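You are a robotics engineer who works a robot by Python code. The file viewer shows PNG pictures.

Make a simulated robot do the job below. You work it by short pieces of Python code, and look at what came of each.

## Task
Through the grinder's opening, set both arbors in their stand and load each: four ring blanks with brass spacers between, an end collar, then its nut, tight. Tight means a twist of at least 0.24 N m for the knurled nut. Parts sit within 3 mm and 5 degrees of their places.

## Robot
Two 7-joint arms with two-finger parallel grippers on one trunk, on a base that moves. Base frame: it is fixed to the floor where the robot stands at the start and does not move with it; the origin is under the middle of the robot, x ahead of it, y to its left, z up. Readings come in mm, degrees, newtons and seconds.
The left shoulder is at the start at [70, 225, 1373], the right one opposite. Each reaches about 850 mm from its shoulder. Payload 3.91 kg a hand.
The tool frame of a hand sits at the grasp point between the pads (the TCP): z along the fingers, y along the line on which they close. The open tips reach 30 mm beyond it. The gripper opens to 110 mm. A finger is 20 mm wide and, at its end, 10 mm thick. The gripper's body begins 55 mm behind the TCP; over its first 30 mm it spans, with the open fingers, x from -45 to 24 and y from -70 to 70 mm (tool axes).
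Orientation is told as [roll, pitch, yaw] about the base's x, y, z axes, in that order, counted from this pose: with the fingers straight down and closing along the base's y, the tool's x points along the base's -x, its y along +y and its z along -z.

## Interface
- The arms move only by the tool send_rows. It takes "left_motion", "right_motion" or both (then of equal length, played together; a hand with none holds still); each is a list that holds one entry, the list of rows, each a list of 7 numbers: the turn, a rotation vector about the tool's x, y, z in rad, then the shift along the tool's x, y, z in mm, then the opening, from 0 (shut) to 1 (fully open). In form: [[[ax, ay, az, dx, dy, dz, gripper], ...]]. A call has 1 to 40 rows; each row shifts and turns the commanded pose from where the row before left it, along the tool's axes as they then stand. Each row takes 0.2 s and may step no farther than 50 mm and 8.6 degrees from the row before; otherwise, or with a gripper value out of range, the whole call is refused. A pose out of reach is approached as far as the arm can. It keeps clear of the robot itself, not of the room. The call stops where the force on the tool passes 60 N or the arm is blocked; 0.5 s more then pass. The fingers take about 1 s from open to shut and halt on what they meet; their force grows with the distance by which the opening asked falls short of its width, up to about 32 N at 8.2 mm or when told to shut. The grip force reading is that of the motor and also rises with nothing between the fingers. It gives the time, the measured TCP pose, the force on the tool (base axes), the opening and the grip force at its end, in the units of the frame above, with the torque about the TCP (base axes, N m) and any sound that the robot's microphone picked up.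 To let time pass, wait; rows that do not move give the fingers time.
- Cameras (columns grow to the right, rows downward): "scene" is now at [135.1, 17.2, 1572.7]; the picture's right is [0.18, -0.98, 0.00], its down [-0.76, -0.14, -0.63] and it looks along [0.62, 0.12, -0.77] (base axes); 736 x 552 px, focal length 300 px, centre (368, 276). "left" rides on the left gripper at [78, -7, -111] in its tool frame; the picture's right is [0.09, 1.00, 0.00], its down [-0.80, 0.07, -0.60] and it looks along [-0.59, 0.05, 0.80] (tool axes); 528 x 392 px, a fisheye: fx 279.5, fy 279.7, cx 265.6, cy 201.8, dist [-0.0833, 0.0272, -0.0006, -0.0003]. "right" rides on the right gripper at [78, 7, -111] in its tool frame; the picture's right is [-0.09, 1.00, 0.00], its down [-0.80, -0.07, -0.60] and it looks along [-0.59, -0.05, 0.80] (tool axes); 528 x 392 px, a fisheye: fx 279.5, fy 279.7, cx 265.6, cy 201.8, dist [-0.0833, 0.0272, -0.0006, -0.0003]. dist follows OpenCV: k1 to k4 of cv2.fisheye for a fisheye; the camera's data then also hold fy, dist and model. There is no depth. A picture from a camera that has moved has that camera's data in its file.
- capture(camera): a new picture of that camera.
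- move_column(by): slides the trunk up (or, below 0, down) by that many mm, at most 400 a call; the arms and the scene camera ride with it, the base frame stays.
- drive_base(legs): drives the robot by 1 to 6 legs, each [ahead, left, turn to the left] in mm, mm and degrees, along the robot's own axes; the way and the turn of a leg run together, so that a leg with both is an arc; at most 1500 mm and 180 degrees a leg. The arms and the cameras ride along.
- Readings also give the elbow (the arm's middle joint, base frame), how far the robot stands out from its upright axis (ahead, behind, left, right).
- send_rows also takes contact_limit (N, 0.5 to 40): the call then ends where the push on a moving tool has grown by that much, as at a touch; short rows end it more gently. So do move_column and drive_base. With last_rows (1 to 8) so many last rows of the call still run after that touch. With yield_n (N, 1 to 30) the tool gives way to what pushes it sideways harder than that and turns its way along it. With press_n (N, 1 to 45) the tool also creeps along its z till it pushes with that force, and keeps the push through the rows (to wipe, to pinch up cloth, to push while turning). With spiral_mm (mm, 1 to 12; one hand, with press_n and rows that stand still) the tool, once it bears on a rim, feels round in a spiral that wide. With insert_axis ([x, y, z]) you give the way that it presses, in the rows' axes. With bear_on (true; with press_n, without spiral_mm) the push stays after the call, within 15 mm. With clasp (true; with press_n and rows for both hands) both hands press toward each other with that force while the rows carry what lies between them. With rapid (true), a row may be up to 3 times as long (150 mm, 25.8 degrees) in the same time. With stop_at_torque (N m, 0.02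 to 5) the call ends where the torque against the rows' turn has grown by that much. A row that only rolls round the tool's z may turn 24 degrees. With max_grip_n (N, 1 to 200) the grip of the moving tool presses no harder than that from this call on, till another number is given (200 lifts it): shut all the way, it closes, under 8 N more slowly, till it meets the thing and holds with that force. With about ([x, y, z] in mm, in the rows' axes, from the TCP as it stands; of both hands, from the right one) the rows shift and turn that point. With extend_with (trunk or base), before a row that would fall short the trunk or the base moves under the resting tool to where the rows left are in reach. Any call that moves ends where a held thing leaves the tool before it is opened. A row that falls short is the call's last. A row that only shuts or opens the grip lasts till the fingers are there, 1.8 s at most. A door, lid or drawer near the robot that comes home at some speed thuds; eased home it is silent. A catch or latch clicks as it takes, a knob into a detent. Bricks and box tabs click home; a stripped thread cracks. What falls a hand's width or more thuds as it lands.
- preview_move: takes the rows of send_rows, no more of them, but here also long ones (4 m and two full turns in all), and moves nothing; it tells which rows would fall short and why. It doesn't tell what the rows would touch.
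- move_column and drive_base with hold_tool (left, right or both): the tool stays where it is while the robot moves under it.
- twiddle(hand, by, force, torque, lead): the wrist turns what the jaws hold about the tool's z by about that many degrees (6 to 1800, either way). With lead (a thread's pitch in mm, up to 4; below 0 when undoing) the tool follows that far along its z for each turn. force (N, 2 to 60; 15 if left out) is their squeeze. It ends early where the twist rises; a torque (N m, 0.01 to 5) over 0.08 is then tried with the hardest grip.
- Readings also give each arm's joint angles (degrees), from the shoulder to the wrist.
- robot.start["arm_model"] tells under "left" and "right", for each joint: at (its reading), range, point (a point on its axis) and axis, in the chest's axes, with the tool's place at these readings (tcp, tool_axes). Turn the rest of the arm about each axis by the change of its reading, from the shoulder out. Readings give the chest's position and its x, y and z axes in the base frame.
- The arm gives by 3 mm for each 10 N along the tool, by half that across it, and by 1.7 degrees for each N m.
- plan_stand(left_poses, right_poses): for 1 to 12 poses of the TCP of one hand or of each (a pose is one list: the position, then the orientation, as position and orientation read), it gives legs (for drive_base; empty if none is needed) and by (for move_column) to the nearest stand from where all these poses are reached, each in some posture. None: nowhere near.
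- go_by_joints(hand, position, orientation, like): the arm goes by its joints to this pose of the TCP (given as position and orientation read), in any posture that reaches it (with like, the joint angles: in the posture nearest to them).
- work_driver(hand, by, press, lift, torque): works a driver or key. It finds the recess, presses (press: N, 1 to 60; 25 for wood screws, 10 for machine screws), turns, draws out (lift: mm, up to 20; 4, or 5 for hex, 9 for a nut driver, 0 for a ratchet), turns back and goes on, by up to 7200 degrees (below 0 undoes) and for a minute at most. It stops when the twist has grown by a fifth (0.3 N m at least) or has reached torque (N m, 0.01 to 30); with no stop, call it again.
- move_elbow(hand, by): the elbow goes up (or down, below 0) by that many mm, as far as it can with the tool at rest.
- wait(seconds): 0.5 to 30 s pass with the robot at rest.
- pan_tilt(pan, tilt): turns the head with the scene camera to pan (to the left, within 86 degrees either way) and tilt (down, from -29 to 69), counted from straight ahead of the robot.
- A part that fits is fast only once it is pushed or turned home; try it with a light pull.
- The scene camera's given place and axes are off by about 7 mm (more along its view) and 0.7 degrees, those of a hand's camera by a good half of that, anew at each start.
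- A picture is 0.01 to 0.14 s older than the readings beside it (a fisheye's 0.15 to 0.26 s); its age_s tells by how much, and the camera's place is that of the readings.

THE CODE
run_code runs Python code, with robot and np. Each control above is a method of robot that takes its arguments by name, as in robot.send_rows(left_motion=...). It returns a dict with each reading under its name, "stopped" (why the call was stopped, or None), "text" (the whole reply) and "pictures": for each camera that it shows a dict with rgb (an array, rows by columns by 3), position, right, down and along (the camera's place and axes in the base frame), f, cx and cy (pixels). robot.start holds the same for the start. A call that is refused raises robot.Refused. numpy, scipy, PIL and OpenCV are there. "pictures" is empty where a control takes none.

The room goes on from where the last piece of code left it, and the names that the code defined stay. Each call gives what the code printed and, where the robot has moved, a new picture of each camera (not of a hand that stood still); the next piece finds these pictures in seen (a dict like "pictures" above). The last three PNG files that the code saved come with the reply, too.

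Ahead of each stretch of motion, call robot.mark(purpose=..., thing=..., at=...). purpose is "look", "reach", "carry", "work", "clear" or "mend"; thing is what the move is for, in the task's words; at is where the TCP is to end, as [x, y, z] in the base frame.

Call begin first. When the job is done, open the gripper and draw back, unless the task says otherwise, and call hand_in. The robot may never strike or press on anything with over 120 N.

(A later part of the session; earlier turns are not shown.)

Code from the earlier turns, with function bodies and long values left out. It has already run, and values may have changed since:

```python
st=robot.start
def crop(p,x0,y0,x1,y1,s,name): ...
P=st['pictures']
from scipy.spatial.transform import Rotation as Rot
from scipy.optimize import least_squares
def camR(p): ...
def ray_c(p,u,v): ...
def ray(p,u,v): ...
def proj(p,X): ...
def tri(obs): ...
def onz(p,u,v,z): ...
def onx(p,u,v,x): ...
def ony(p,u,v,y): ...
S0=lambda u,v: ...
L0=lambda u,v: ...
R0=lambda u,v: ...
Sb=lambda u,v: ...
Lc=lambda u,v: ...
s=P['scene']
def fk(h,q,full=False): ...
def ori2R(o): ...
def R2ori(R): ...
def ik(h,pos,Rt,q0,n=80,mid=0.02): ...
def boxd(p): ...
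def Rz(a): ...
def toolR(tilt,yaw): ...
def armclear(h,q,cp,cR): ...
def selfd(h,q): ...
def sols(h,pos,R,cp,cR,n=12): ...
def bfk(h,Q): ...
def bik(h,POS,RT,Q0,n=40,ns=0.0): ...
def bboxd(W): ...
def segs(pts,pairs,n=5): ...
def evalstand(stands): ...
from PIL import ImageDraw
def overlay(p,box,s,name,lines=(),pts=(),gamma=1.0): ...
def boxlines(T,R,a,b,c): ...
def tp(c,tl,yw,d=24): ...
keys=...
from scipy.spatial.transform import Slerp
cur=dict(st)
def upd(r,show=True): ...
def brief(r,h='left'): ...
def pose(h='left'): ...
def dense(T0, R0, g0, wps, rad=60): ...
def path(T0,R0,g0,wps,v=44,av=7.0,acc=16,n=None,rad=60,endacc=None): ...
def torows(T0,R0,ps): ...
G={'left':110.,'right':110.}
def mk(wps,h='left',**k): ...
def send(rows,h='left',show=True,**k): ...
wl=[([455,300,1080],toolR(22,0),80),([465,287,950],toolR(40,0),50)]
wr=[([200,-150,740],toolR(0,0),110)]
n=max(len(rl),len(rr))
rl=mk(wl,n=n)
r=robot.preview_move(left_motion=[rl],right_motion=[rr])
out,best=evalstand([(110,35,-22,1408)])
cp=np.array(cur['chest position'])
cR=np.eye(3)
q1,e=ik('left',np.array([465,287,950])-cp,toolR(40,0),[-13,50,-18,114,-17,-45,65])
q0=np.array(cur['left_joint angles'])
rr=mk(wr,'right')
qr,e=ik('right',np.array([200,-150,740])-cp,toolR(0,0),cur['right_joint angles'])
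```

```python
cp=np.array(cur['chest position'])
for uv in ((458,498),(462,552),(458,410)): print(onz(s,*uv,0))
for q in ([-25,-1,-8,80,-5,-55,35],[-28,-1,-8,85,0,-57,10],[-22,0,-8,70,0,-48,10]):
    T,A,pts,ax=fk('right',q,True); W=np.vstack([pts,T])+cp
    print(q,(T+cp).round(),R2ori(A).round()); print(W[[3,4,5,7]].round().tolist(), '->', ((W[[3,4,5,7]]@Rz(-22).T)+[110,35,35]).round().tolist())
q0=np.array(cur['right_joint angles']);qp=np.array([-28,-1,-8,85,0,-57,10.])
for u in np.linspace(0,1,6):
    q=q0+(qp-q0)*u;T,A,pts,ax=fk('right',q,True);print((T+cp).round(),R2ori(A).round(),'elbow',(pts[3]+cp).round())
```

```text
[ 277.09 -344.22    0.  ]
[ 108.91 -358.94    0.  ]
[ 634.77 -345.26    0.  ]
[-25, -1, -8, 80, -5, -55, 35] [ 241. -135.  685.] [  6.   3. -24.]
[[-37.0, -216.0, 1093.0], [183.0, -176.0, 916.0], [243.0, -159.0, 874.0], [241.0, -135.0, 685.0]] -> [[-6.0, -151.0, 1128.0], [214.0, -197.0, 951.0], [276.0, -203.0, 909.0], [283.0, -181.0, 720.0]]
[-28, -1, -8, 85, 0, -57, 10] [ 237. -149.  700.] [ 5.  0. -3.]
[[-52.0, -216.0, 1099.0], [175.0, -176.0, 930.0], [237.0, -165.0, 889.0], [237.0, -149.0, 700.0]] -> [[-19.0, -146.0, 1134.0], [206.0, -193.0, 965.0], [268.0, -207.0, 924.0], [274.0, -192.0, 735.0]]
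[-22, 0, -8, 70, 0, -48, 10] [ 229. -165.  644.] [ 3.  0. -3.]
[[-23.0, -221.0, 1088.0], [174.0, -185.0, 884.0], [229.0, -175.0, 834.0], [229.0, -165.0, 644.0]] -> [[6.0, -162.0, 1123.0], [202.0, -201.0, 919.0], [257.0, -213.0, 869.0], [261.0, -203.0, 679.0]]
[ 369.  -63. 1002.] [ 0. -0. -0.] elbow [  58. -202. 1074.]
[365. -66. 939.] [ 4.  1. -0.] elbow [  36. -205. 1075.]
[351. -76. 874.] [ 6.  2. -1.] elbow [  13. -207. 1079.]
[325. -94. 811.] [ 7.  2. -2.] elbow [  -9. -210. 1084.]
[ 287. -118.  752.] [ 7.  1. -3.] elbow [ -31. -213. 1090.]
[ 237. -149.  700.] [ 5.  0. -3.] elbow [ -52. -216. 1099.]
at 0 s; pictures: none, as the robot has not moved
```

```python
qp=np.array([-32,-1,-8,83,0,-51,10.]);T,A=fk('right',qp);T=T+cp;print(T,R2ori(A))
robot.mark(purpose='clear',thing='right hand, out of the way of the parts shelf',at=[float(x) for x in T])
r=robot.go_by_joints(hand='right',position=[float(x) for x in T],orientation=[float(x) for x in R2ori(A)],like=[float(x) for x in qp]);upd(r,False);brief(r,'right')
robot.mark(purpose='reach',thing='near arbor',at=[465,287,950])
r=robot.go_by_joints(hand='left',position=[465,287,950],orientation=[0,-40,0],like=[float(x) for x in q1]);upd(r)
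print(r['text'])
```

```text
[ 194.59 -148.03  680.26] [ 5.14  0.36 -3.72]
t 2.8 stop None | pos [194.2, -148.8, 680.7] ori [5.1, 0.3, -3.5] F [0.0, -0.2, -0.4] M [-0.03, -0.01, 0.0] w 110.2 gf 0.1
   q [-32.2, -0.9, -8.2, 83.4, 0.0, -50.9, 10.0] elbow [-71.3, -220.2, 1110.9] chest [3.7, 1.7, 1372.3]
t 6.8 stop None | pos [465.4, 287.2, 950.8] ori [-0.1, -40.3, 0.0] F [-0.5, 0.2, 1.0] M [-0.01, 0.0, 0.03] w 110.1 gf 0.1
   q [-14.7, 52.7, -16.7, 114.6, -16.4, -44.2, 65.2] elbow [41.1, 458.4, 1189.1] chest [2.3, 1.7, 1374.5]
clock: 6.8
left_position: [465.4, 287.2, 950.8]
left_orientation: [-0.1, -40.3, 0.0]
left_force: [-0.5, 0.2, 1.0]
left_ft_torque: [-0.01, 0.0, 0.03]
left_width: 110.1
left_finger_force: 0.1
left_joint angles: [-14.7, 52.7, -16.7, 114.6, -16.4, -44.2, 65.2]
left_elbow: [41.1, 458.4, 1189.1]
right_position: [194.5, -148.8, 680.4]
right_orientation: [5.2, 0.3, -3.7]
right_force: [0.2, -0.3, -0.2]
right_ft_torque: [0.05, -0.03, 0.0]
right_width: 110.2
right_finger_force: 0.1
right_joint angles: [-31.9, -0.9, -8.1, 83.1, 0.0, -50.9, 10.0]
right_elbow: [-75.8, -217.3, 1107.6]
trunk travel left (down, up): [-868.0, 72.0]
robot x, y, heading: [-0.0, 2.1, 0.2]
stands out: [492.0, 265.0, 542.0, 279.0]
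chest position: [2.3, 1.7, 1374.5]
chest axes: [[1.0, 0.0, -0.0014], [0.0, 1.0, -0.0011], [0.0014, 0.0011, 1.0]]
head pan, tilt: [10.6, 50.6]
at 7 s; pictures: scene, right, left
```

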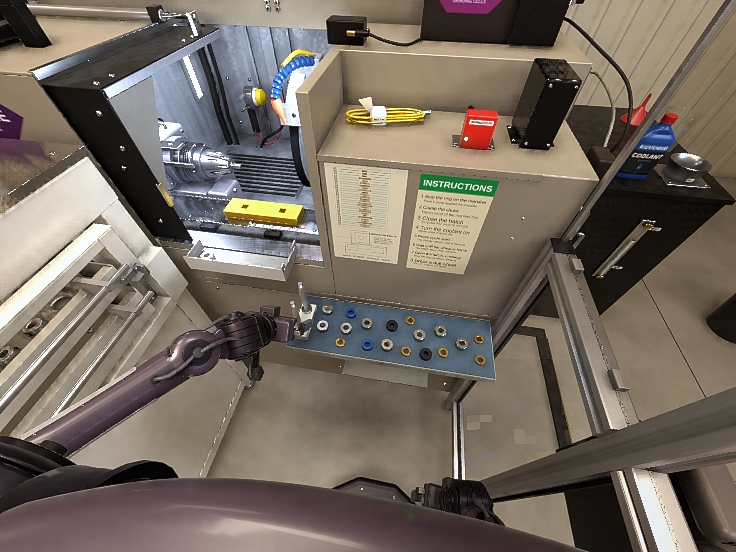

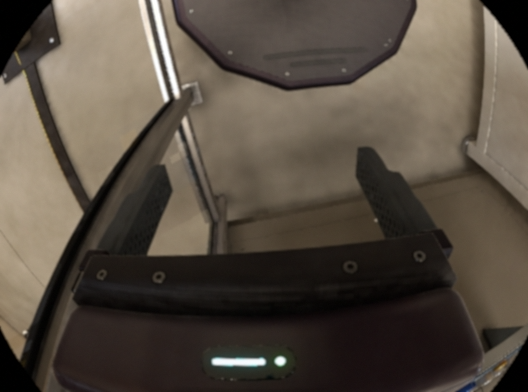

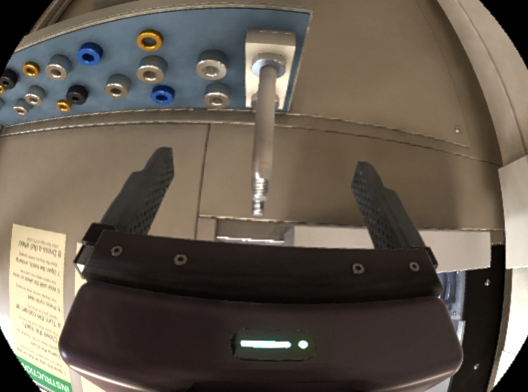

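```python
V={'0':P,'1':dict(seen)}
overlay(seen['left'],(190,15,330,230),5,'a.png')
overlay(seen['scene'],(130,90,330,290),6,'b.png')
overlay(seen['scene'],(280,275,505,390),6,'c.png')
```

```text
at 7 s; pictures: a.png, b.png, c.png
```

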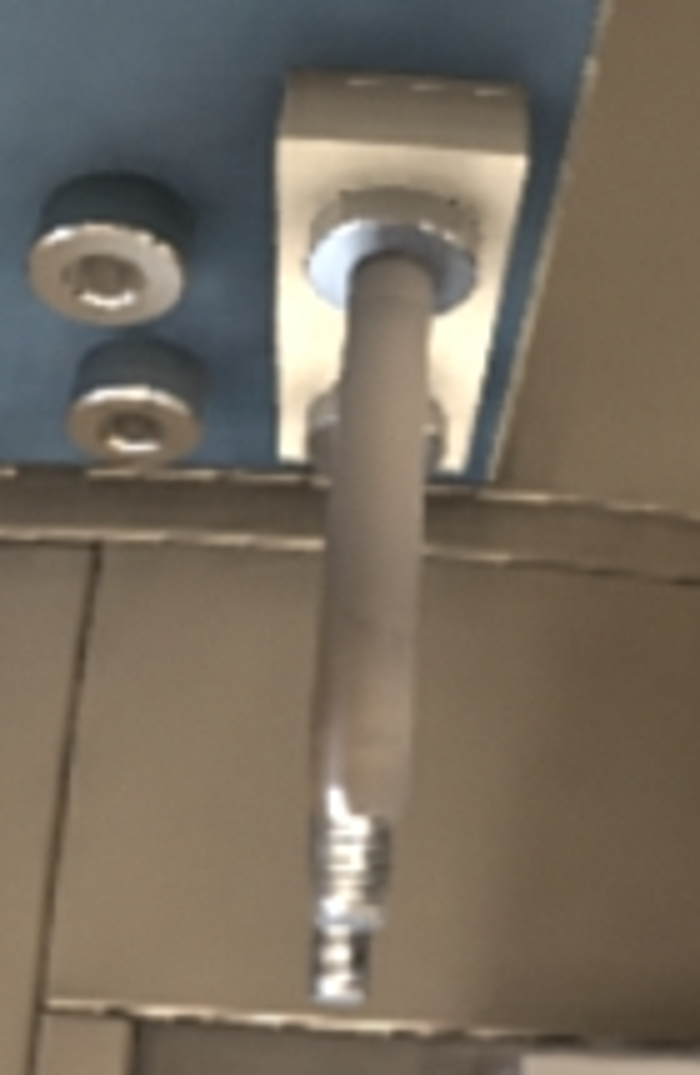

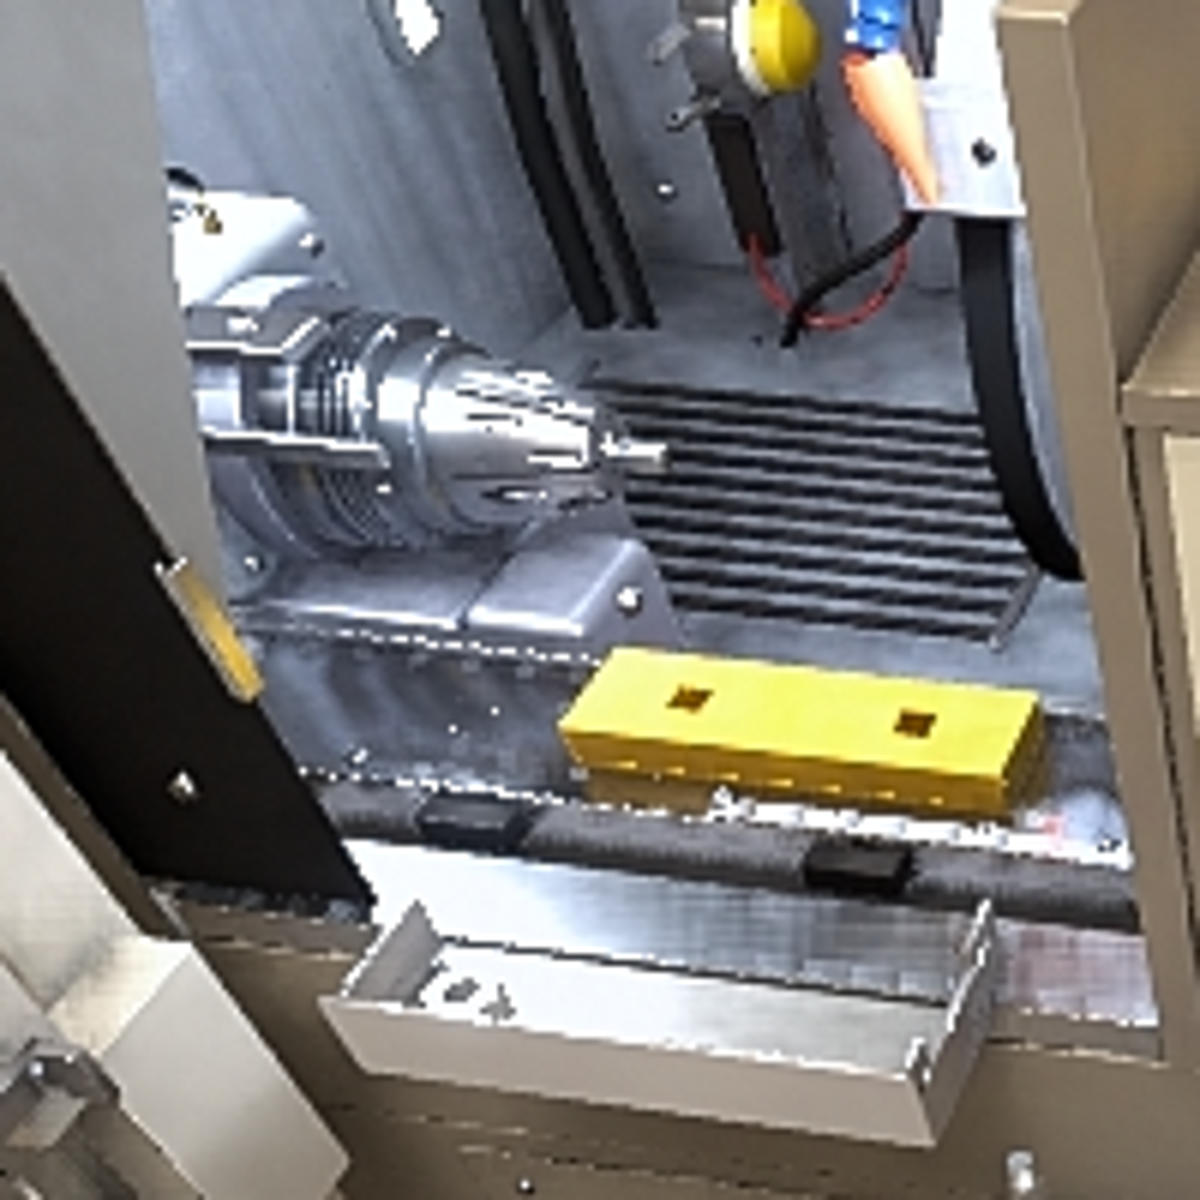

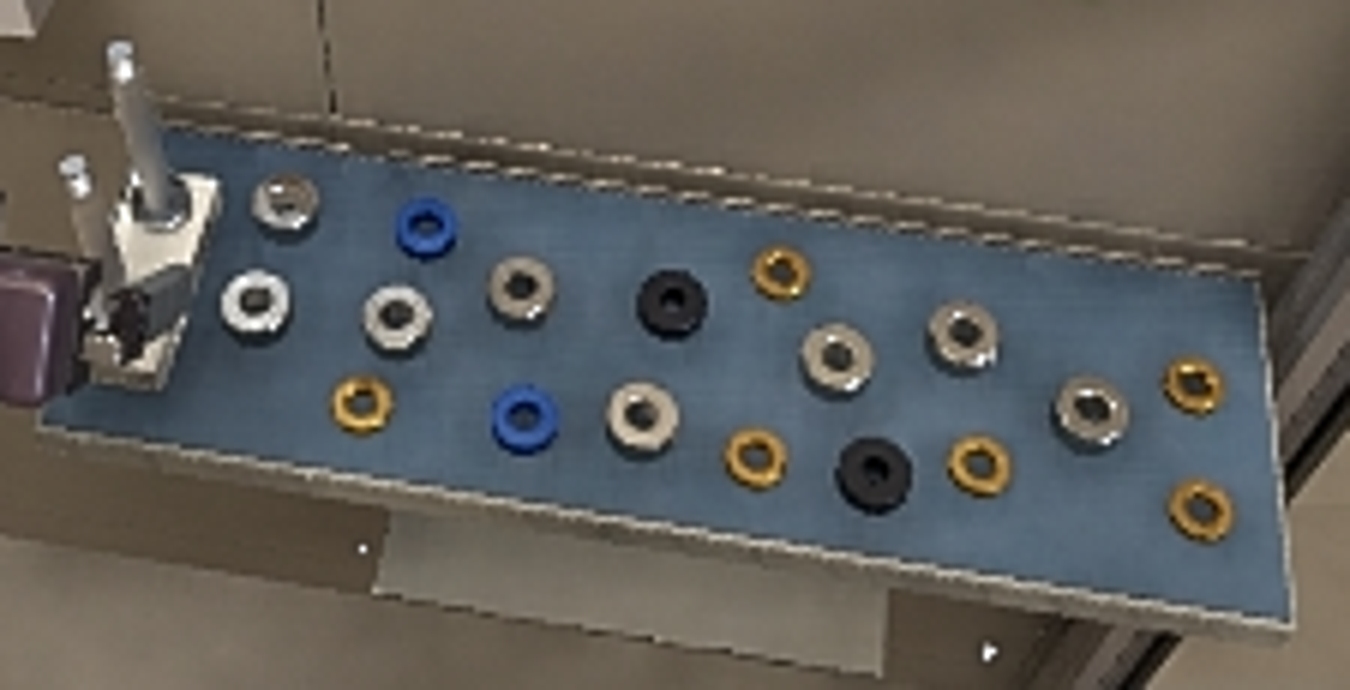

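```python
robot.mark(purpose='reach',thing='near arbor (working stand for shelf and grinder)',at=[465,287,950])
r=robot.drive_base(legs=[[102,54,-22]],hold_tool='left');upd(r);print(r['robot x, y, heading'])
r=robot.move_column(by=35,hold_tool='left');upd(r);print(r['text'])
```

```text
t 9.3 stop None | pos [465.9, 287.1, 951.1] ori [-0.2, -39.8, 0.3] F [-0.7, 0.4, -0.3] M [0.0, 0.01, -0.01] w 110.1 gf 0.0
   q [-62.4, 63.2, 2.6, 129.6, 15.4, -41.4, 64.9] elbow [146.3, 515.0, 1295.0] chest [70.1, 26.9, 1373.9]
   >> cut short: leg 1
[69.1, 25.6, -13.9]
t 10.5 stop None | pos [465.6, 287.4, 951.1] ori [-0.2, -39.8, 0.3] F [-0.1, 0.7, 0.0] M [0.03, 0.01, 0.01] w 110.1 gf 0.1
   q [-53.2, 60.1, -7.6, 123.5, 17.9, -38.8, 60.9] elbow [146.3, 503.1, 1298.0] chest [68.6, 27.0, 1408.5]
clock: 10.5
left_position: [465.6, 287.4, 951.1]
left_orientation: [-0.2, -39.8, 0.3]
left_force: [-0.1, 0.7, 0.0]
left_ft_torque: [0.03, 0.01, 0.01]
left_width: 110.1
left_finger_force: 0.1
left_joint angles: [-53.2, 60.1, -7.6, 123.5, 17.9, -38.8, 60.9]
left_elbow: [146.3, 503.1, 1298.0]
right_position: [221.8, -164.4, 715.4]
right_orientation: [5.1, 0.2, -17.3]
right_force: [-0.3, 0.0, -0.7]
right_ft_torque: [0.0, 0.03, 0.01]
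right_width: 110.2
right_finger_force: 0.1
right_joint angles: [-32.0, -1.0, -8.2, 83.4, 0.0, -51.1, 9.9]
right_elbow: [-52.7, -170.0, 1142.1]
trunk travel left (down, up): [-904.0, 36.0]
robot x, y, heading: [68.8, 25.6, -13.8]
stands out: [365.0, 265.0, 566.0, 279.0]
chest position: [68.6, 27.0, 1408.5]
chest axes: [[0.9709, -0.2394, -0.0009], [0.2394, 0.9709, -0.0013], [0.0011, 0.001, 1.0]]
head pan, tilt: [10.6, 50.6]
at 10 s; pictures: scene, right
```

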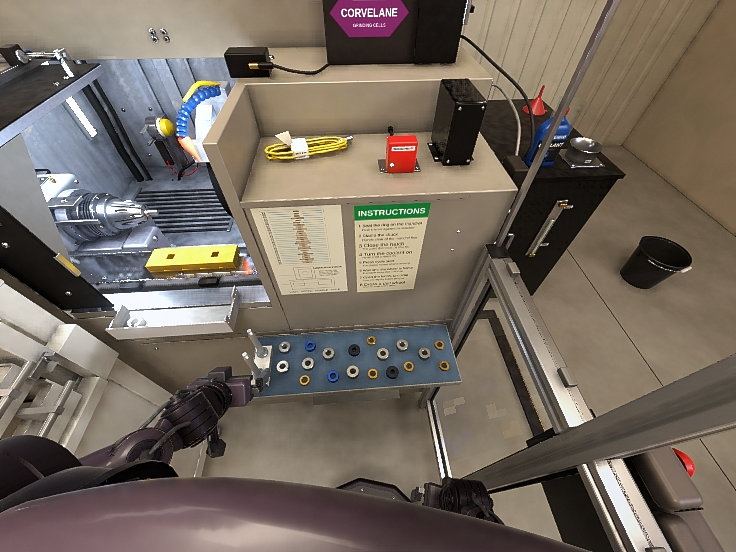

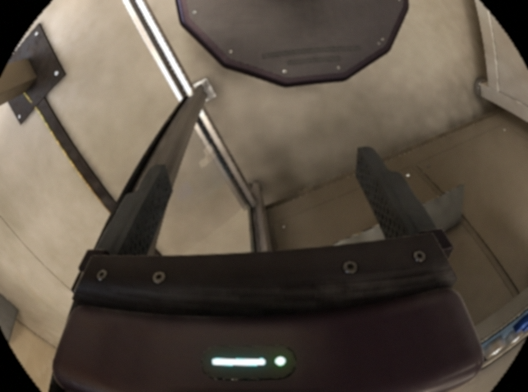

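```python
V['2']=dict(seen)
stands=[(65,26,-13.8,1408),(65,26,-13.8,1340),(110,35,-22,1408)]
out,best=evalstand(stands)
print(list(keys));print(out.round())
for ki,k in enumerate(keys): print('  ',k,round(out[0,ki]),best[0,ki])
def pv(wps,T=None,R=None,h='left'):
    if T is None: T,R=pose(h)
    rows=torows(T,R,[(np.array(w[0],float),w[1],w[2]) for w in wps])
    t=robot.preview_move(**{h+'_motion':[rows]})['text'];print(t);return t
R40=toolR(40,0)
pv([([515,287,880],R40,40),([515,287,930],R40,40),([530,300,1090],R40,40),([680,380,1130],R40,40),([775,397,1120],R40,40),([775,397,1070],R40,40)])
pv([([515,287,880],R40,40),([515,287,930],R40,40),([530,300,1090],R40,40),([680,450,1130],R40,40),([775,517,1120],R40,40),([775,517,1070],R40,40)])
```

```text
['s1lo', 's2lo', 's1hi', 's2hi', 'S5', 'S6', 'S1', 'B1', 'B5', 'via', 'via2', 'A1', 'A1pre', 'A2', 'Aup', 'nut1', 'nut2', 'N1', 'N2']
[[34. 40. 31. 32. -6. 15. 54. 51. 58. 26. 29. 38. 27. 46. 12. -8. 14. 20. 21.]
 [32. 30. 32. 33. 20. 26. 45. 50. 49. 18. 20. 25. 15. 34.  6. -6.  7. 22. 20.]
 [37. 43. 22. 23. 20. 29. 48. 45. 53. 16. 18. 33. 24. 38. -7. 12. 11. 19. 29.]]
   s1lo 34 (np.int64(15), array([ 20.,  38.,  24.,  59., -36., -48.,  37.]), 48, 140, 295)
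   s2lo 40 (np.int64(0), array([ 17.,  31.,  20.,  72., -44., -50.,  37.]), 40, 202, 266)
   s1hi 31 (np.int64(15), array([ 31.,  33.,  37.,  70., -49., -71.,  33.]), 35, 132, 290)
   s2hi 32 (np.int64(0), array([ 33.,  16.,  42.,  82., -52., -80.,  22.]), 32, 189, 228)
   S5 -6 (np.int64(-45), array([ 38., -21., -47.,  11.,  -3., -18.,  24.]), 2, 183, 126)
   S6 15 (np.int64(-45), array([ 29.,  -7., -69.,  40.,  -2., -30.,  44.]), 16, 210, 105)
   S1 54 (np.int64(0), array([  4.,  45., -65.,  90.,  20., -45.,  71.]), 54, 250, 166)
   B1 51 (np.int64(0), array([ -9.,  28., -21.,  79.,   5., -31.,  43.]), 51, 181, 218)
   B5 58 (np.int64(-45), array([ 11.,  37., -63.,  83.,  -2., -23.,  44.]), 60, 228, 194)
   via 26 (np.int64(-30), array([-31.,  45.,  23., 118., -52., -26.,  58.]), 26, 260, 316)
   via2 29 (np.int64(0), array([-27.,  71.,  28., 106., -55., -26.,  96.]), 29, 216, 387)
   A1 38 (np.int64(0), array([ -1.,  71., -62., 106.,  19., -38.,  82.]), 38, 227, 249)
   A1pre 27 (np.int64(0), array([ -0.,  80., -69., 117.,  26., -42.,  82.]), 27, 223, 225)
   A2 46 (np.int64(0), array([ -2.,  65., -48.,  98.,   5., -35.,  82.]), 46, 189, 295)
   Aup 12 (np.int64(0), array([-29.,  36.,  29., 132., -59., -53.,  85.]), 12, 284, 276)
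   nut1 -8 (np.int64(-30), array([ 76.,  40.,   9.,   4.,  -0., -83., -56.]), 2, 136, 344)
   nut2 14 (np.int64(30), array([  56.,   26.,   21.,   39.,  -21., -100.,   32.]), 15, 137, 300)
   N1 20 (np.int64(0), array([ 21.,   2., -18.,  51., -24., -69.,  53.]), 25, 110, 130)
   N2 21 (np.int64(-60), array([ 27.,  -2., -41.,  46., -39., -64.,  27.]), 21, 142, 126)
every row is in reach
every row is in reach
at 10 s; pictures: scene
```

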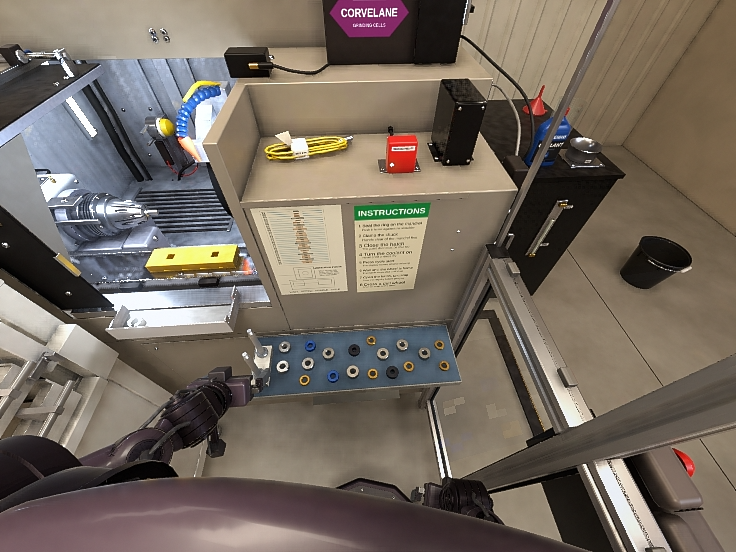

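```python
def cap(c='left'):
    return robot.capture(camera=c)['pictures'][c]
V['2']['left']=cap()
def gridcrop(p,box,s,name,gamma=1.0,step=10,**k):
    im=overlay(p,box,s,None,gamma=gamma,**k);d=ImageDraw.Draw(im);x0,y0,x1,y1=box
    for x in range(-(-x0//step)*step,x1,step): d.line([(x-x0+.5)*s,0,(x-x0+.5)*s,6],fill='yellow');d.text(((x-x0+.5)*s+2,6),str(x),fill='yellow')
    for y in range(-(-y0//step)*step,y1,step): d.line([0,(y-y0+.5)*s,6,(y-y0+.5)*s],fill='yellow');d.text((8,(y-y0+.5)*s-5),str(y),fill='yellow')
    im.save(name)
gridcrop(V['1']['left'],(0,20,240,130),6,'a.png',gamma=.8)
gridcrop(V['2']['scene'],(235,320,470,400),6,'b.png',gamma=.8)
gridcrop(V['2']['scene'],(100,185,270,345),7,'c.png')
```

```text
at 10 s; pictures: a.png, b.png, c.png
```

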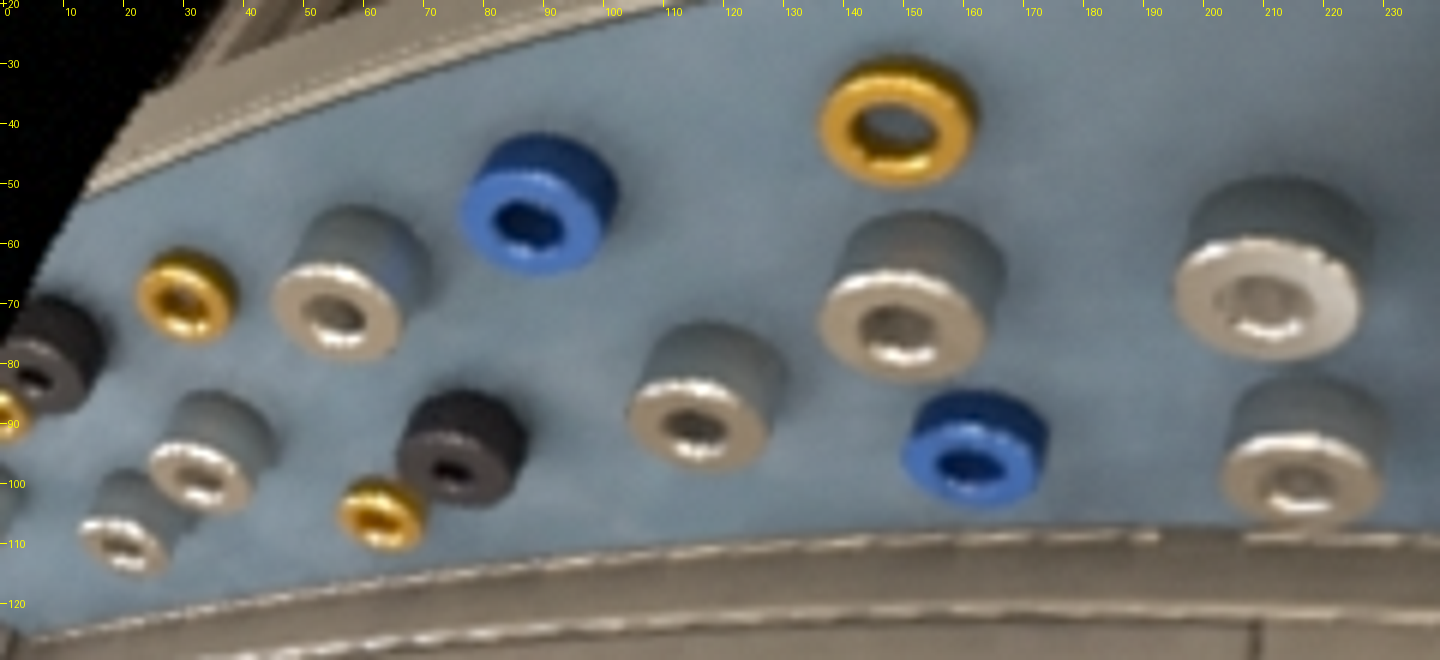

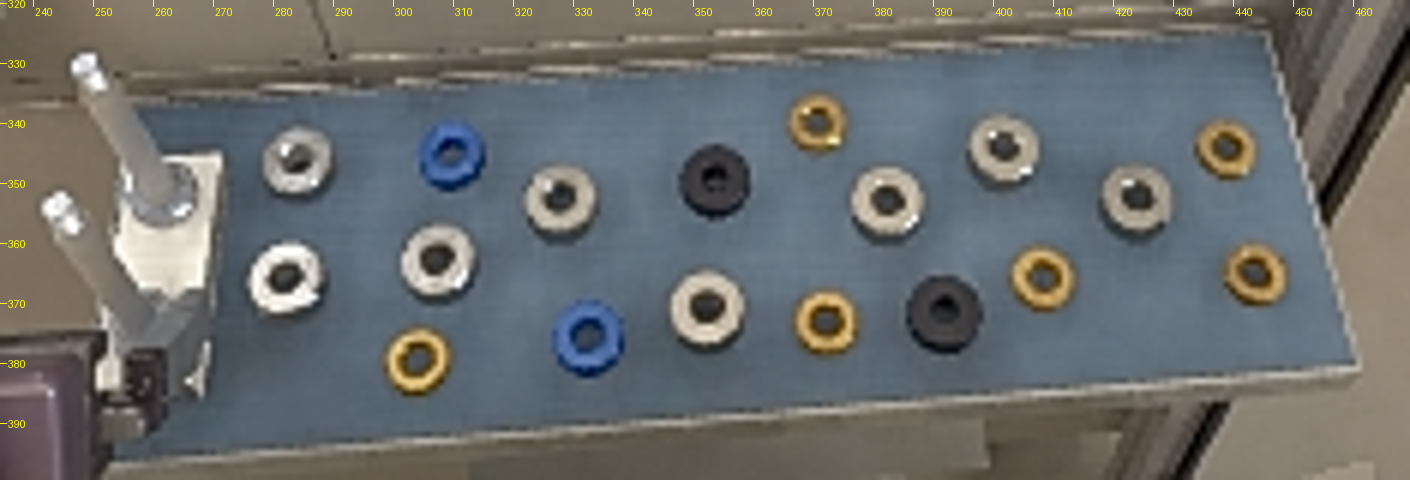

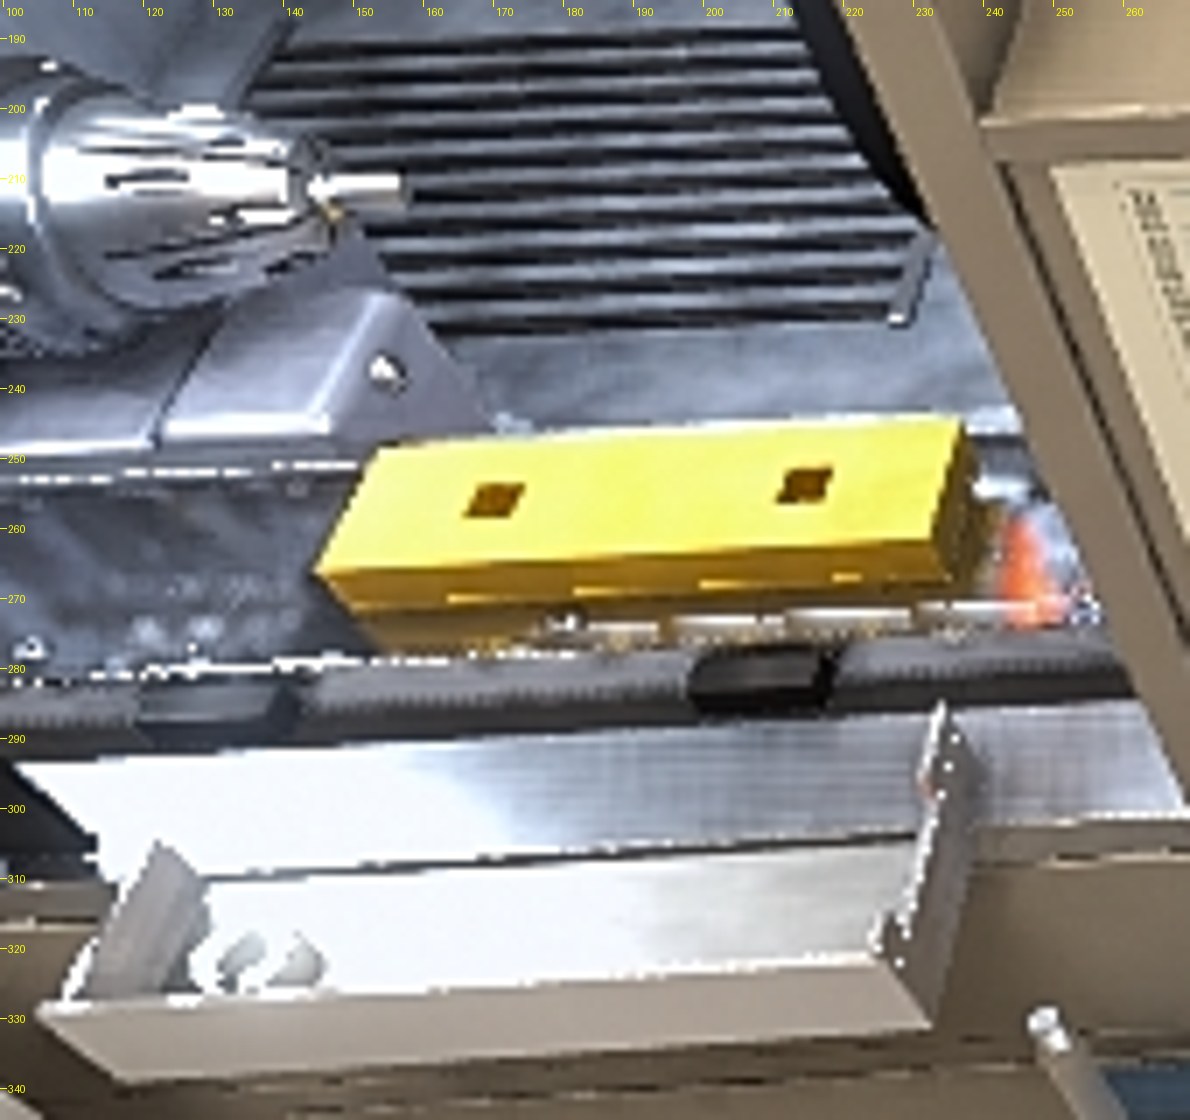

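```python
OBS=[]
def O(view,cam,x0,y0,sc,d,sig=0.35):
    for k,(u,v) in d.items(): OBS.append((view,cam,k,x0+u/sc-.5,y0+v/sc-.5,sig))
O('0','left',30,45,6,dict(B1=(1010,432),B2=(1008,280),B3=(826,293),B4=(692,366),B5=(532,236),B6=(373,365),B7=(280,426),B8=(179,376),S1=(851,176),S2=(453,456),S3=(433,229),S4=(255,289),S5=(129,432),S6=(109,306),C1=(832,430),C2=(659,203),N1=(535,388),N2=(322,244),A1=(1101,318),A2=(1098,528),A1fl=(1161,226),A2fl=(1157,396),hFR=(1104,156),hFL=(1236,157)))
O('0','right',140,140,4,dict(B2=(1215,254),B5=(796,238),B6=(553,358),B7=(403,415),B8=(236,364),S1=(1110,170),S3=(638,217),S4=(352,273),S5=(143,404),N1=(766,370),N2=(481,241),A1=(1490,415),A2=(1416,526),hFR=(1297,160),hFL=(1374,158)),.5)
O('1','scene',280,275,6,dict(B1=(286,201),B2=(256,302),B3=(397,315),B4=(521,287),B5=(641,414),B6=(837,357),B7=(964,333),B8=(1091,410),S1=(362,403),S2=(781,271),S3=(756,457),S4=(980,464),S5=(1193,383),S6=(1201,509),C1=(426,225),C2=(524,416),N1=(673,299),N2=(875,473),A1=(73,167),A2=(119,53)))
O('2','scene',235,320,6,dict(B1=(296,158),B2=(286,278),B3=(437,259),B4=(560,198),B5=(707,307),B6=(887,200),B7=(1003,146),B8=(1137,197),S1=(417,359),S2=(818,121),S3=(827,321),S4=(1043,277),S5=(1226,148),S6=(1255,272),C1=(451,152),C2=(588,335),N1=(716,177),N2=(945,310),A1=(57,205),A2=(85,65)))
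O('1','left',0,20,6,dict(B1=(1302,482),B2=(1268,299),B3=(902,326),B4=(697,425),B5=(337,313),B6=(201,478),B7=(122,546),S1=(896,127),S2=(380,519),S3=(184,301),C1=(970,466),C2=(531,223),N1=(452,472),N2=(35,379)))
O('1','left',190,15,5,dict(A1=(350,917),A2=(337,997),A1fl=(391,270),hFR=(277,139),hFL=(527,156)),.5)
O('1','scene',130,90,6,dict(H1=(691,698),H2=(915,724),sFL=(559,724),sFR=(1003,779),sBR=(1039,694),sBL=(618,648),chuck=(665,457),tFL=(320,1000),tFR=(918,1087),tRtop=(986,902),tLtop=(416,903)))
O('2','scene',100,185,7,dict(H1=(494,500),H2=(804,485),sFL=(314,570),sFR=(931,538),sBR=(961,418),sBL=(379,449),chuck=(408,190),tFL=(37,1010),tFR=(880,958),tRtop=(941,703),tLtop=(160,842)))
O('0','left',160,120,5,dict(sFR=(398,594),sFL=(978,612),tFR=(358,130),tFL=(1178,207)),.6)
CAL={c:np.zeros(6) for c in ('left','right','scene')}
def corr(p,c,extra=None):
    x=CAL[c] if extra is None else extra
    R=camR(p);Rn=R@Rot.from_rotvec(np.radians(x[3:])).as_matrix()
    q=dict(p);q['position']=np.array(p['position'])+R@x[:3];q['right'],q['down'],q['along']=Rn.T;return q
PT={}
LEVEL={'B':['B%d'%i for i in range(1,9)],'S':['S%d'%i for i in range(1,7)],'C':['C1','C2'],'N':['N1','N2'],'A':['A1','A2'],'Af':['A1fl','A2fl'],'h':['hFR','hFL'],'st':['H1','H2','sFL','sFR','sBR','sBL']}
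TOOLOBS=[]  # (picture, cam, world point, u, v, sigma)
VP={}
def BA(verbose=True):
    names=sorted({o[2] for o in OBS});views=sorted({o[:2] for o in OBS});cams=['left','right','scene']
    for k in names:
        if k not in PT: PT[k]=tri([(corr(V[o[0]][o[1]],o[1]),o[3],o[4]) for o in OBS if o[2]==k])[0]
    x0=np.r_[np.concatenate([CAL[c] for c in cams]),np.concatenate([VP.get(v,np.zeros(6)) for v in views]),np.concatenate([PT[k] for k in names])]
    grp={v:[o for o in OBS if o[:2]==v] for v in views};ix={k:i for i,k in enumerate(names)}
    def res(x,det=False):
        C=dict(zip(cams,x[:18].reshape(3,6)));W=x[18:18+6*len(views)].reshape(-1,6);X=x[18+6*len(views):].reshape(-1,3);r=[];D=[]
        for i,v in enumerate(views):
            p=corr(V[v[0]][v[1]],v[1],C[v[1]]+W[i]);g=grp[v]
            e=proj(p,X[[ix[o[2]] for o in g]])-np.array([o[3:5] for o in g]);D.append((v,g,e))
            r.append((e/np.array([o[5] for o in g])[:,None]).ravel());r.append(W[i]/[.3,.3,.3,.07,.07,.07])
        for p,c,Xw,u,v,sg in TOOLOBS: r.append((proj(corr(p,c,C[c]),Xw)[0]-[u,v])/sg)
        for c in cams: r.append(C[c]/([5,5,8,.5,.5,.5] if c=='scene' else [2.5,2.5,4,.3,.3,.3]))
        for L in LEVEL.values():
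            z=np.array([X[ix[k],2] for k in L if k in ix])
            if len(z)>1: r.append((z-z.mean())/.15)
        return D if det else np.concatenate(r)
    so=least_squares(res,x0,loss='soft_l1',f_scale=2);x=so.x
    for c,a in zip(cams,x[:18].reshape(3,6)): CAL[c]=a
    for v,a in zip(views,x[18:18+6*len(views)].reshape(-1,6)): VP[v]=a
    for k,a in zip(names,x[18+6*len(views):].reshape(-1,3)): PT[k]=a
    sd=np.sqrt(np.diag(np.linalg.inv(so.jac.T@so.jac)))
    if verbose:
        for i,c in enumerate(cams): print(c,CAL[c],'+-',sd[6*i:6*i+6])
        for v,g,e in res(x,True): print(v,'rms %.2f'%np.sqrt((e**2).mean()),VP[v],[(o[2],a.round(1).tolist()) for o,a in zip(g,e) if np.abs(a).max()>2.5*o[5]])
        S=sd[18+6*len(views):].reshape(-1,3)
        print('; '.join('%s %s'%(k,PT[k].round(1).tolist()) for k in names)); print({k:S[ix[k]].round(1).tolist() for k in ('A1','B2','H1','H2') if k in ix})
BA()
```

```text
left [-1.81 -1.38 -2.47 -0.46  0.04  0.04] +- [2.08 1.73 2.03 0.17 0.14 0.13]
right [ 0.78 -0.39  2.63  0.05  0.5   0.36] +- [2.   1.83 2.04 0.22 0.23 0.16]
scene [-2.69 -5.34 -2.25 -0.17  0.53  0.15] +- [2.9  3.03 3.02 0.2  0.2  0.15]
('0', 'left') rms 0.21 [ 0.07 -0.01 -0.02 -0.01  0.02 -0.01] []
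('0', 'right') rms 0.50 [ 0.01 -0.01  0.01  0.    0.02  0.02] [('hFR', [2.1, 0.5])]
('1', 'left') rms 0.18 [-0.09 -0.01  0.   -0.01 -0.01  0.01] []
('1', 'scene') rms 0.20 [-0.01 -0.08 -0.05  0.02  0.02  0.  ] [('tFR', [-0.6, -0.9])]
('2', 'scene') rms 0.18 [-0.    0.06  0.05 -0.02 -0.01  0.  ] [('tFR', [1.0, 0.2])]
A1 [528.5, 285.5, 936.2]; A1fl [527.8, 284.9, 814.9]; A2 [591.9, 285.8, 936.2]; A2fl [591.4, 285.7, 814.9]; B1 [612.8, 228.5, 798.3]; B2 [552.7, 227.4, 798.4]; B3 [557.4, 157.2, 798.4]; B4 [584.6, 99.9, 798.4]; B5 [526.5, 31.1, 798.4]; B6 [574.2, -57.6, 798.4]; B7 [598.2, -117.8, 798.4]; B8 [567.6, -178.5, 798.3]; C1 [614.8, 154.9, 792.7]; C2 [518.8, 86.4, 792.7]; H1 [800.5, 517.2, 1002.5]; H2 [801.6, 398.1, 1002.5]; N1 [591.0, 24.9, 798.1]; N2 [518.1, -79.1, 798.1]; S1 [513.6, 164.9, 788.0]; S2 [622.6, -27.4, 788.0]; S3 [520.1, -24.4, 788.0]; S4 [535.3, -128.7, 788.0]; S5 [595.9, -230.1, 788.0]; S6 [531.0, -230.1, 788.0]; chuck [935.3, 575.9, 1050.5]; hFL [504.3, 307.0, 802.9]; hFR [505.2, 262.3, 802.8]; sBL [832.0, 572.7, 1002.6]; sBR [836.0, 344.3, 1002.5]; sFL [767.4, 572.3, 1002.6]; sFR [770.4, 342.1, 1002.5]; tFL [587.3, 600.4, 987.0]; tFR [590.9, 323.8, 985.4]; tLtop [666.3, 606.2, 970.0]; tRtop [698.4, 327.5, 989.5]
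{'A1': [1.6, 2.1, 1.5], 'B2': [1.8, 2.1, 1.7], 'H1': [3.1, 3.4, 2.8], 'H2': [3.0, 3.0, 2.8]}
at 10 s; pictures: none, as the robot has not moved
```

```python
R40=toolR(40,0)
gp=np.array([528,285.2,860.]);Tg=gp-R40@[0,0,12];Tp=Tg-R40@[0,0,30];print(Tg,Tp)
robot.mark(purpose='reach',thing='near arbor',at=Tg.round(1).tolist())
r=send(mk([(Tp,R40,36)],v=30,acc=10,n=6))
V['3']={'left':cap()}
gridcrop(V['3']['left'],(180,20,350,260),5,'a.png',gamma=.8)
```

```text
[520.29 285.2  869.19] [501.   285.2  892.17]
t 12.1 stop None | pos [499.7, 285.7, 891.2] ori [-0.3, -39.9, 0.0] F [-0.7, 0.0, 0.6] M [0.0, 0.03, -0.01] w 36.4 gf 0.0
   q [-36.3, 51.3, -17.0, 108.8, 12.9, -34.1, 57.3] elbow [149.9, 476.2, 1241.0] chest [68.7, 26.9, 1408.4]
   >> left joints allow a turn about the tool's z of: [250.0, -160.0]
at 12 s; pictures: scene, left, a.png
```

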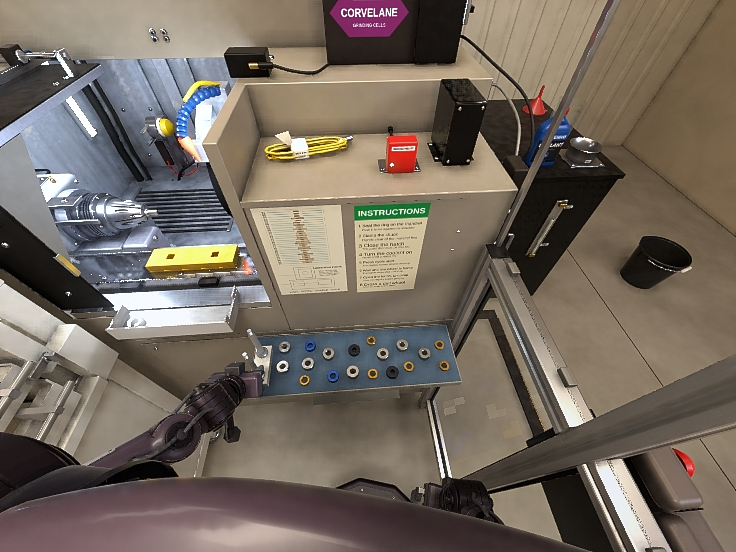

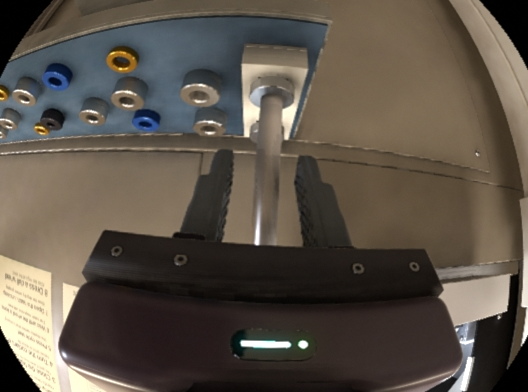

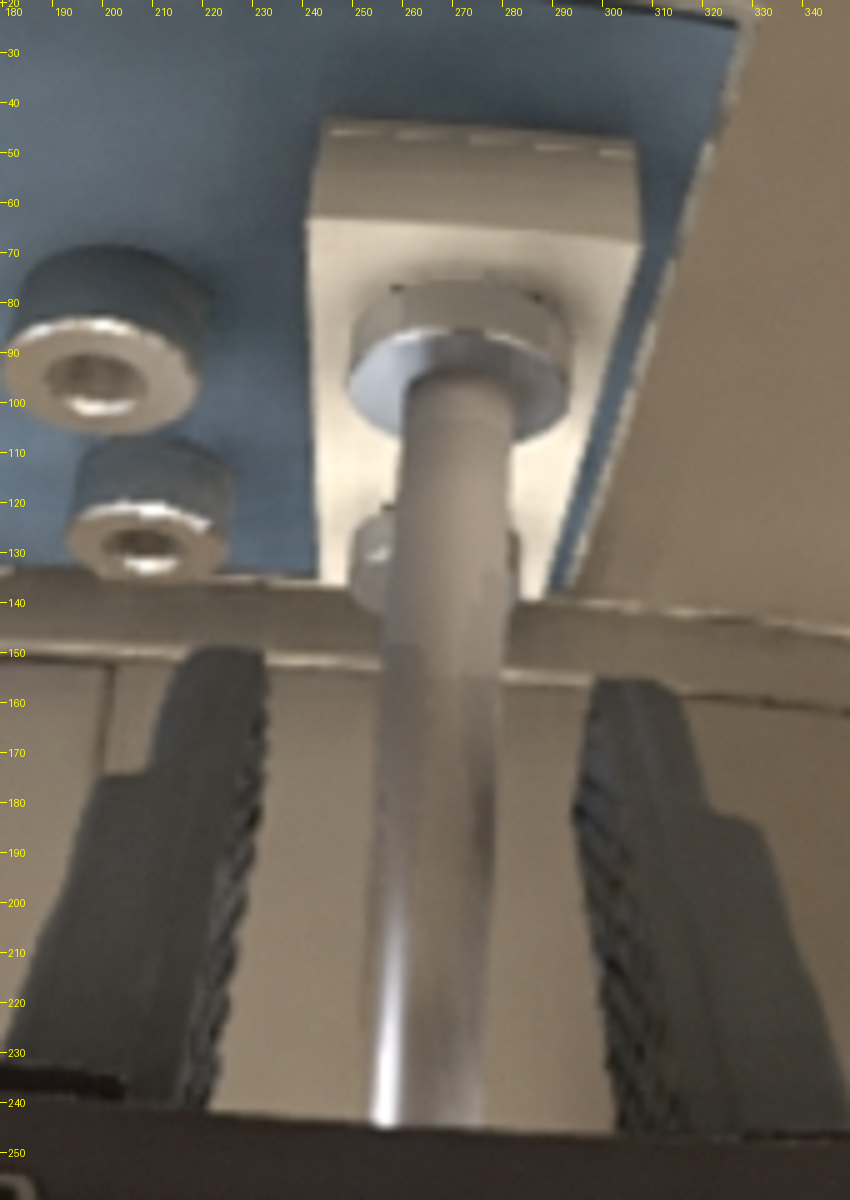

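```python
print(r['pictures'].keys())
def mount(p,rd):
    T=np.array(rd['left_position']);R=ori2R(rd['left_orientation']);return R.T@(p['position']-T),R.T@camR(p)
m0=mount(P['left'],st);m3=mount(V['3']['left'],r);print(m0,m3,sep='\n')
np.set_printoptions(precision=4);print(m0[1],m3[1]);np.set_printoptions(precision=2)
for i in range(3):
    p=cap();print(p['position'],np.round(p['along'],4))
gridcrop(V['1']['left'],(90,135,290,280),6,'a.png',gamma=.7)
gridcrop(V['1']['left'],(290,135,490,280),6,'b.png',gamma=.7)
gridcrop(V['3']['left'],(0,40,230,145),6,'c.png',gamma=.8)
```

```text
dict_keys([])
(array([  77.79,   -6.99, -110.85]), array([[ 0.09, -0.8 , -0.59],
       [ 1.  ,  0.07,  0.05],
       [-0.  , -0.6 ,  0.8 ]]))
(array([  77.85,   -5.17, -109.38]), array([[ 0.09, -0.8 , -0.59],
       [ 1.  ,  0.07,  0.05],
       [ 0.  , -0.59,  0.8 ]]))
[[ 0.0867 -0.8006 -0.5929]
 [ 0.9962  0.0687  0.053 ]
 [-0.0017 -0.5952  0.8036]] [[ 0.0868 -0.8015 -0.5916]
 [ 0.9962  0.0704  0.0509]
 [ 0.0008 -0.5938  0.8046]]
[369.8 281.1 925.2] [ 0.97  0.05 -0.24]
[369.8 281.1 925.2] [ 0.97  0.05 -0.24]
[369.8 281.1 925.2] [ 0.97  0.05 -0.24]
at 12 s; pictures: a.png, b.png, c.png
```

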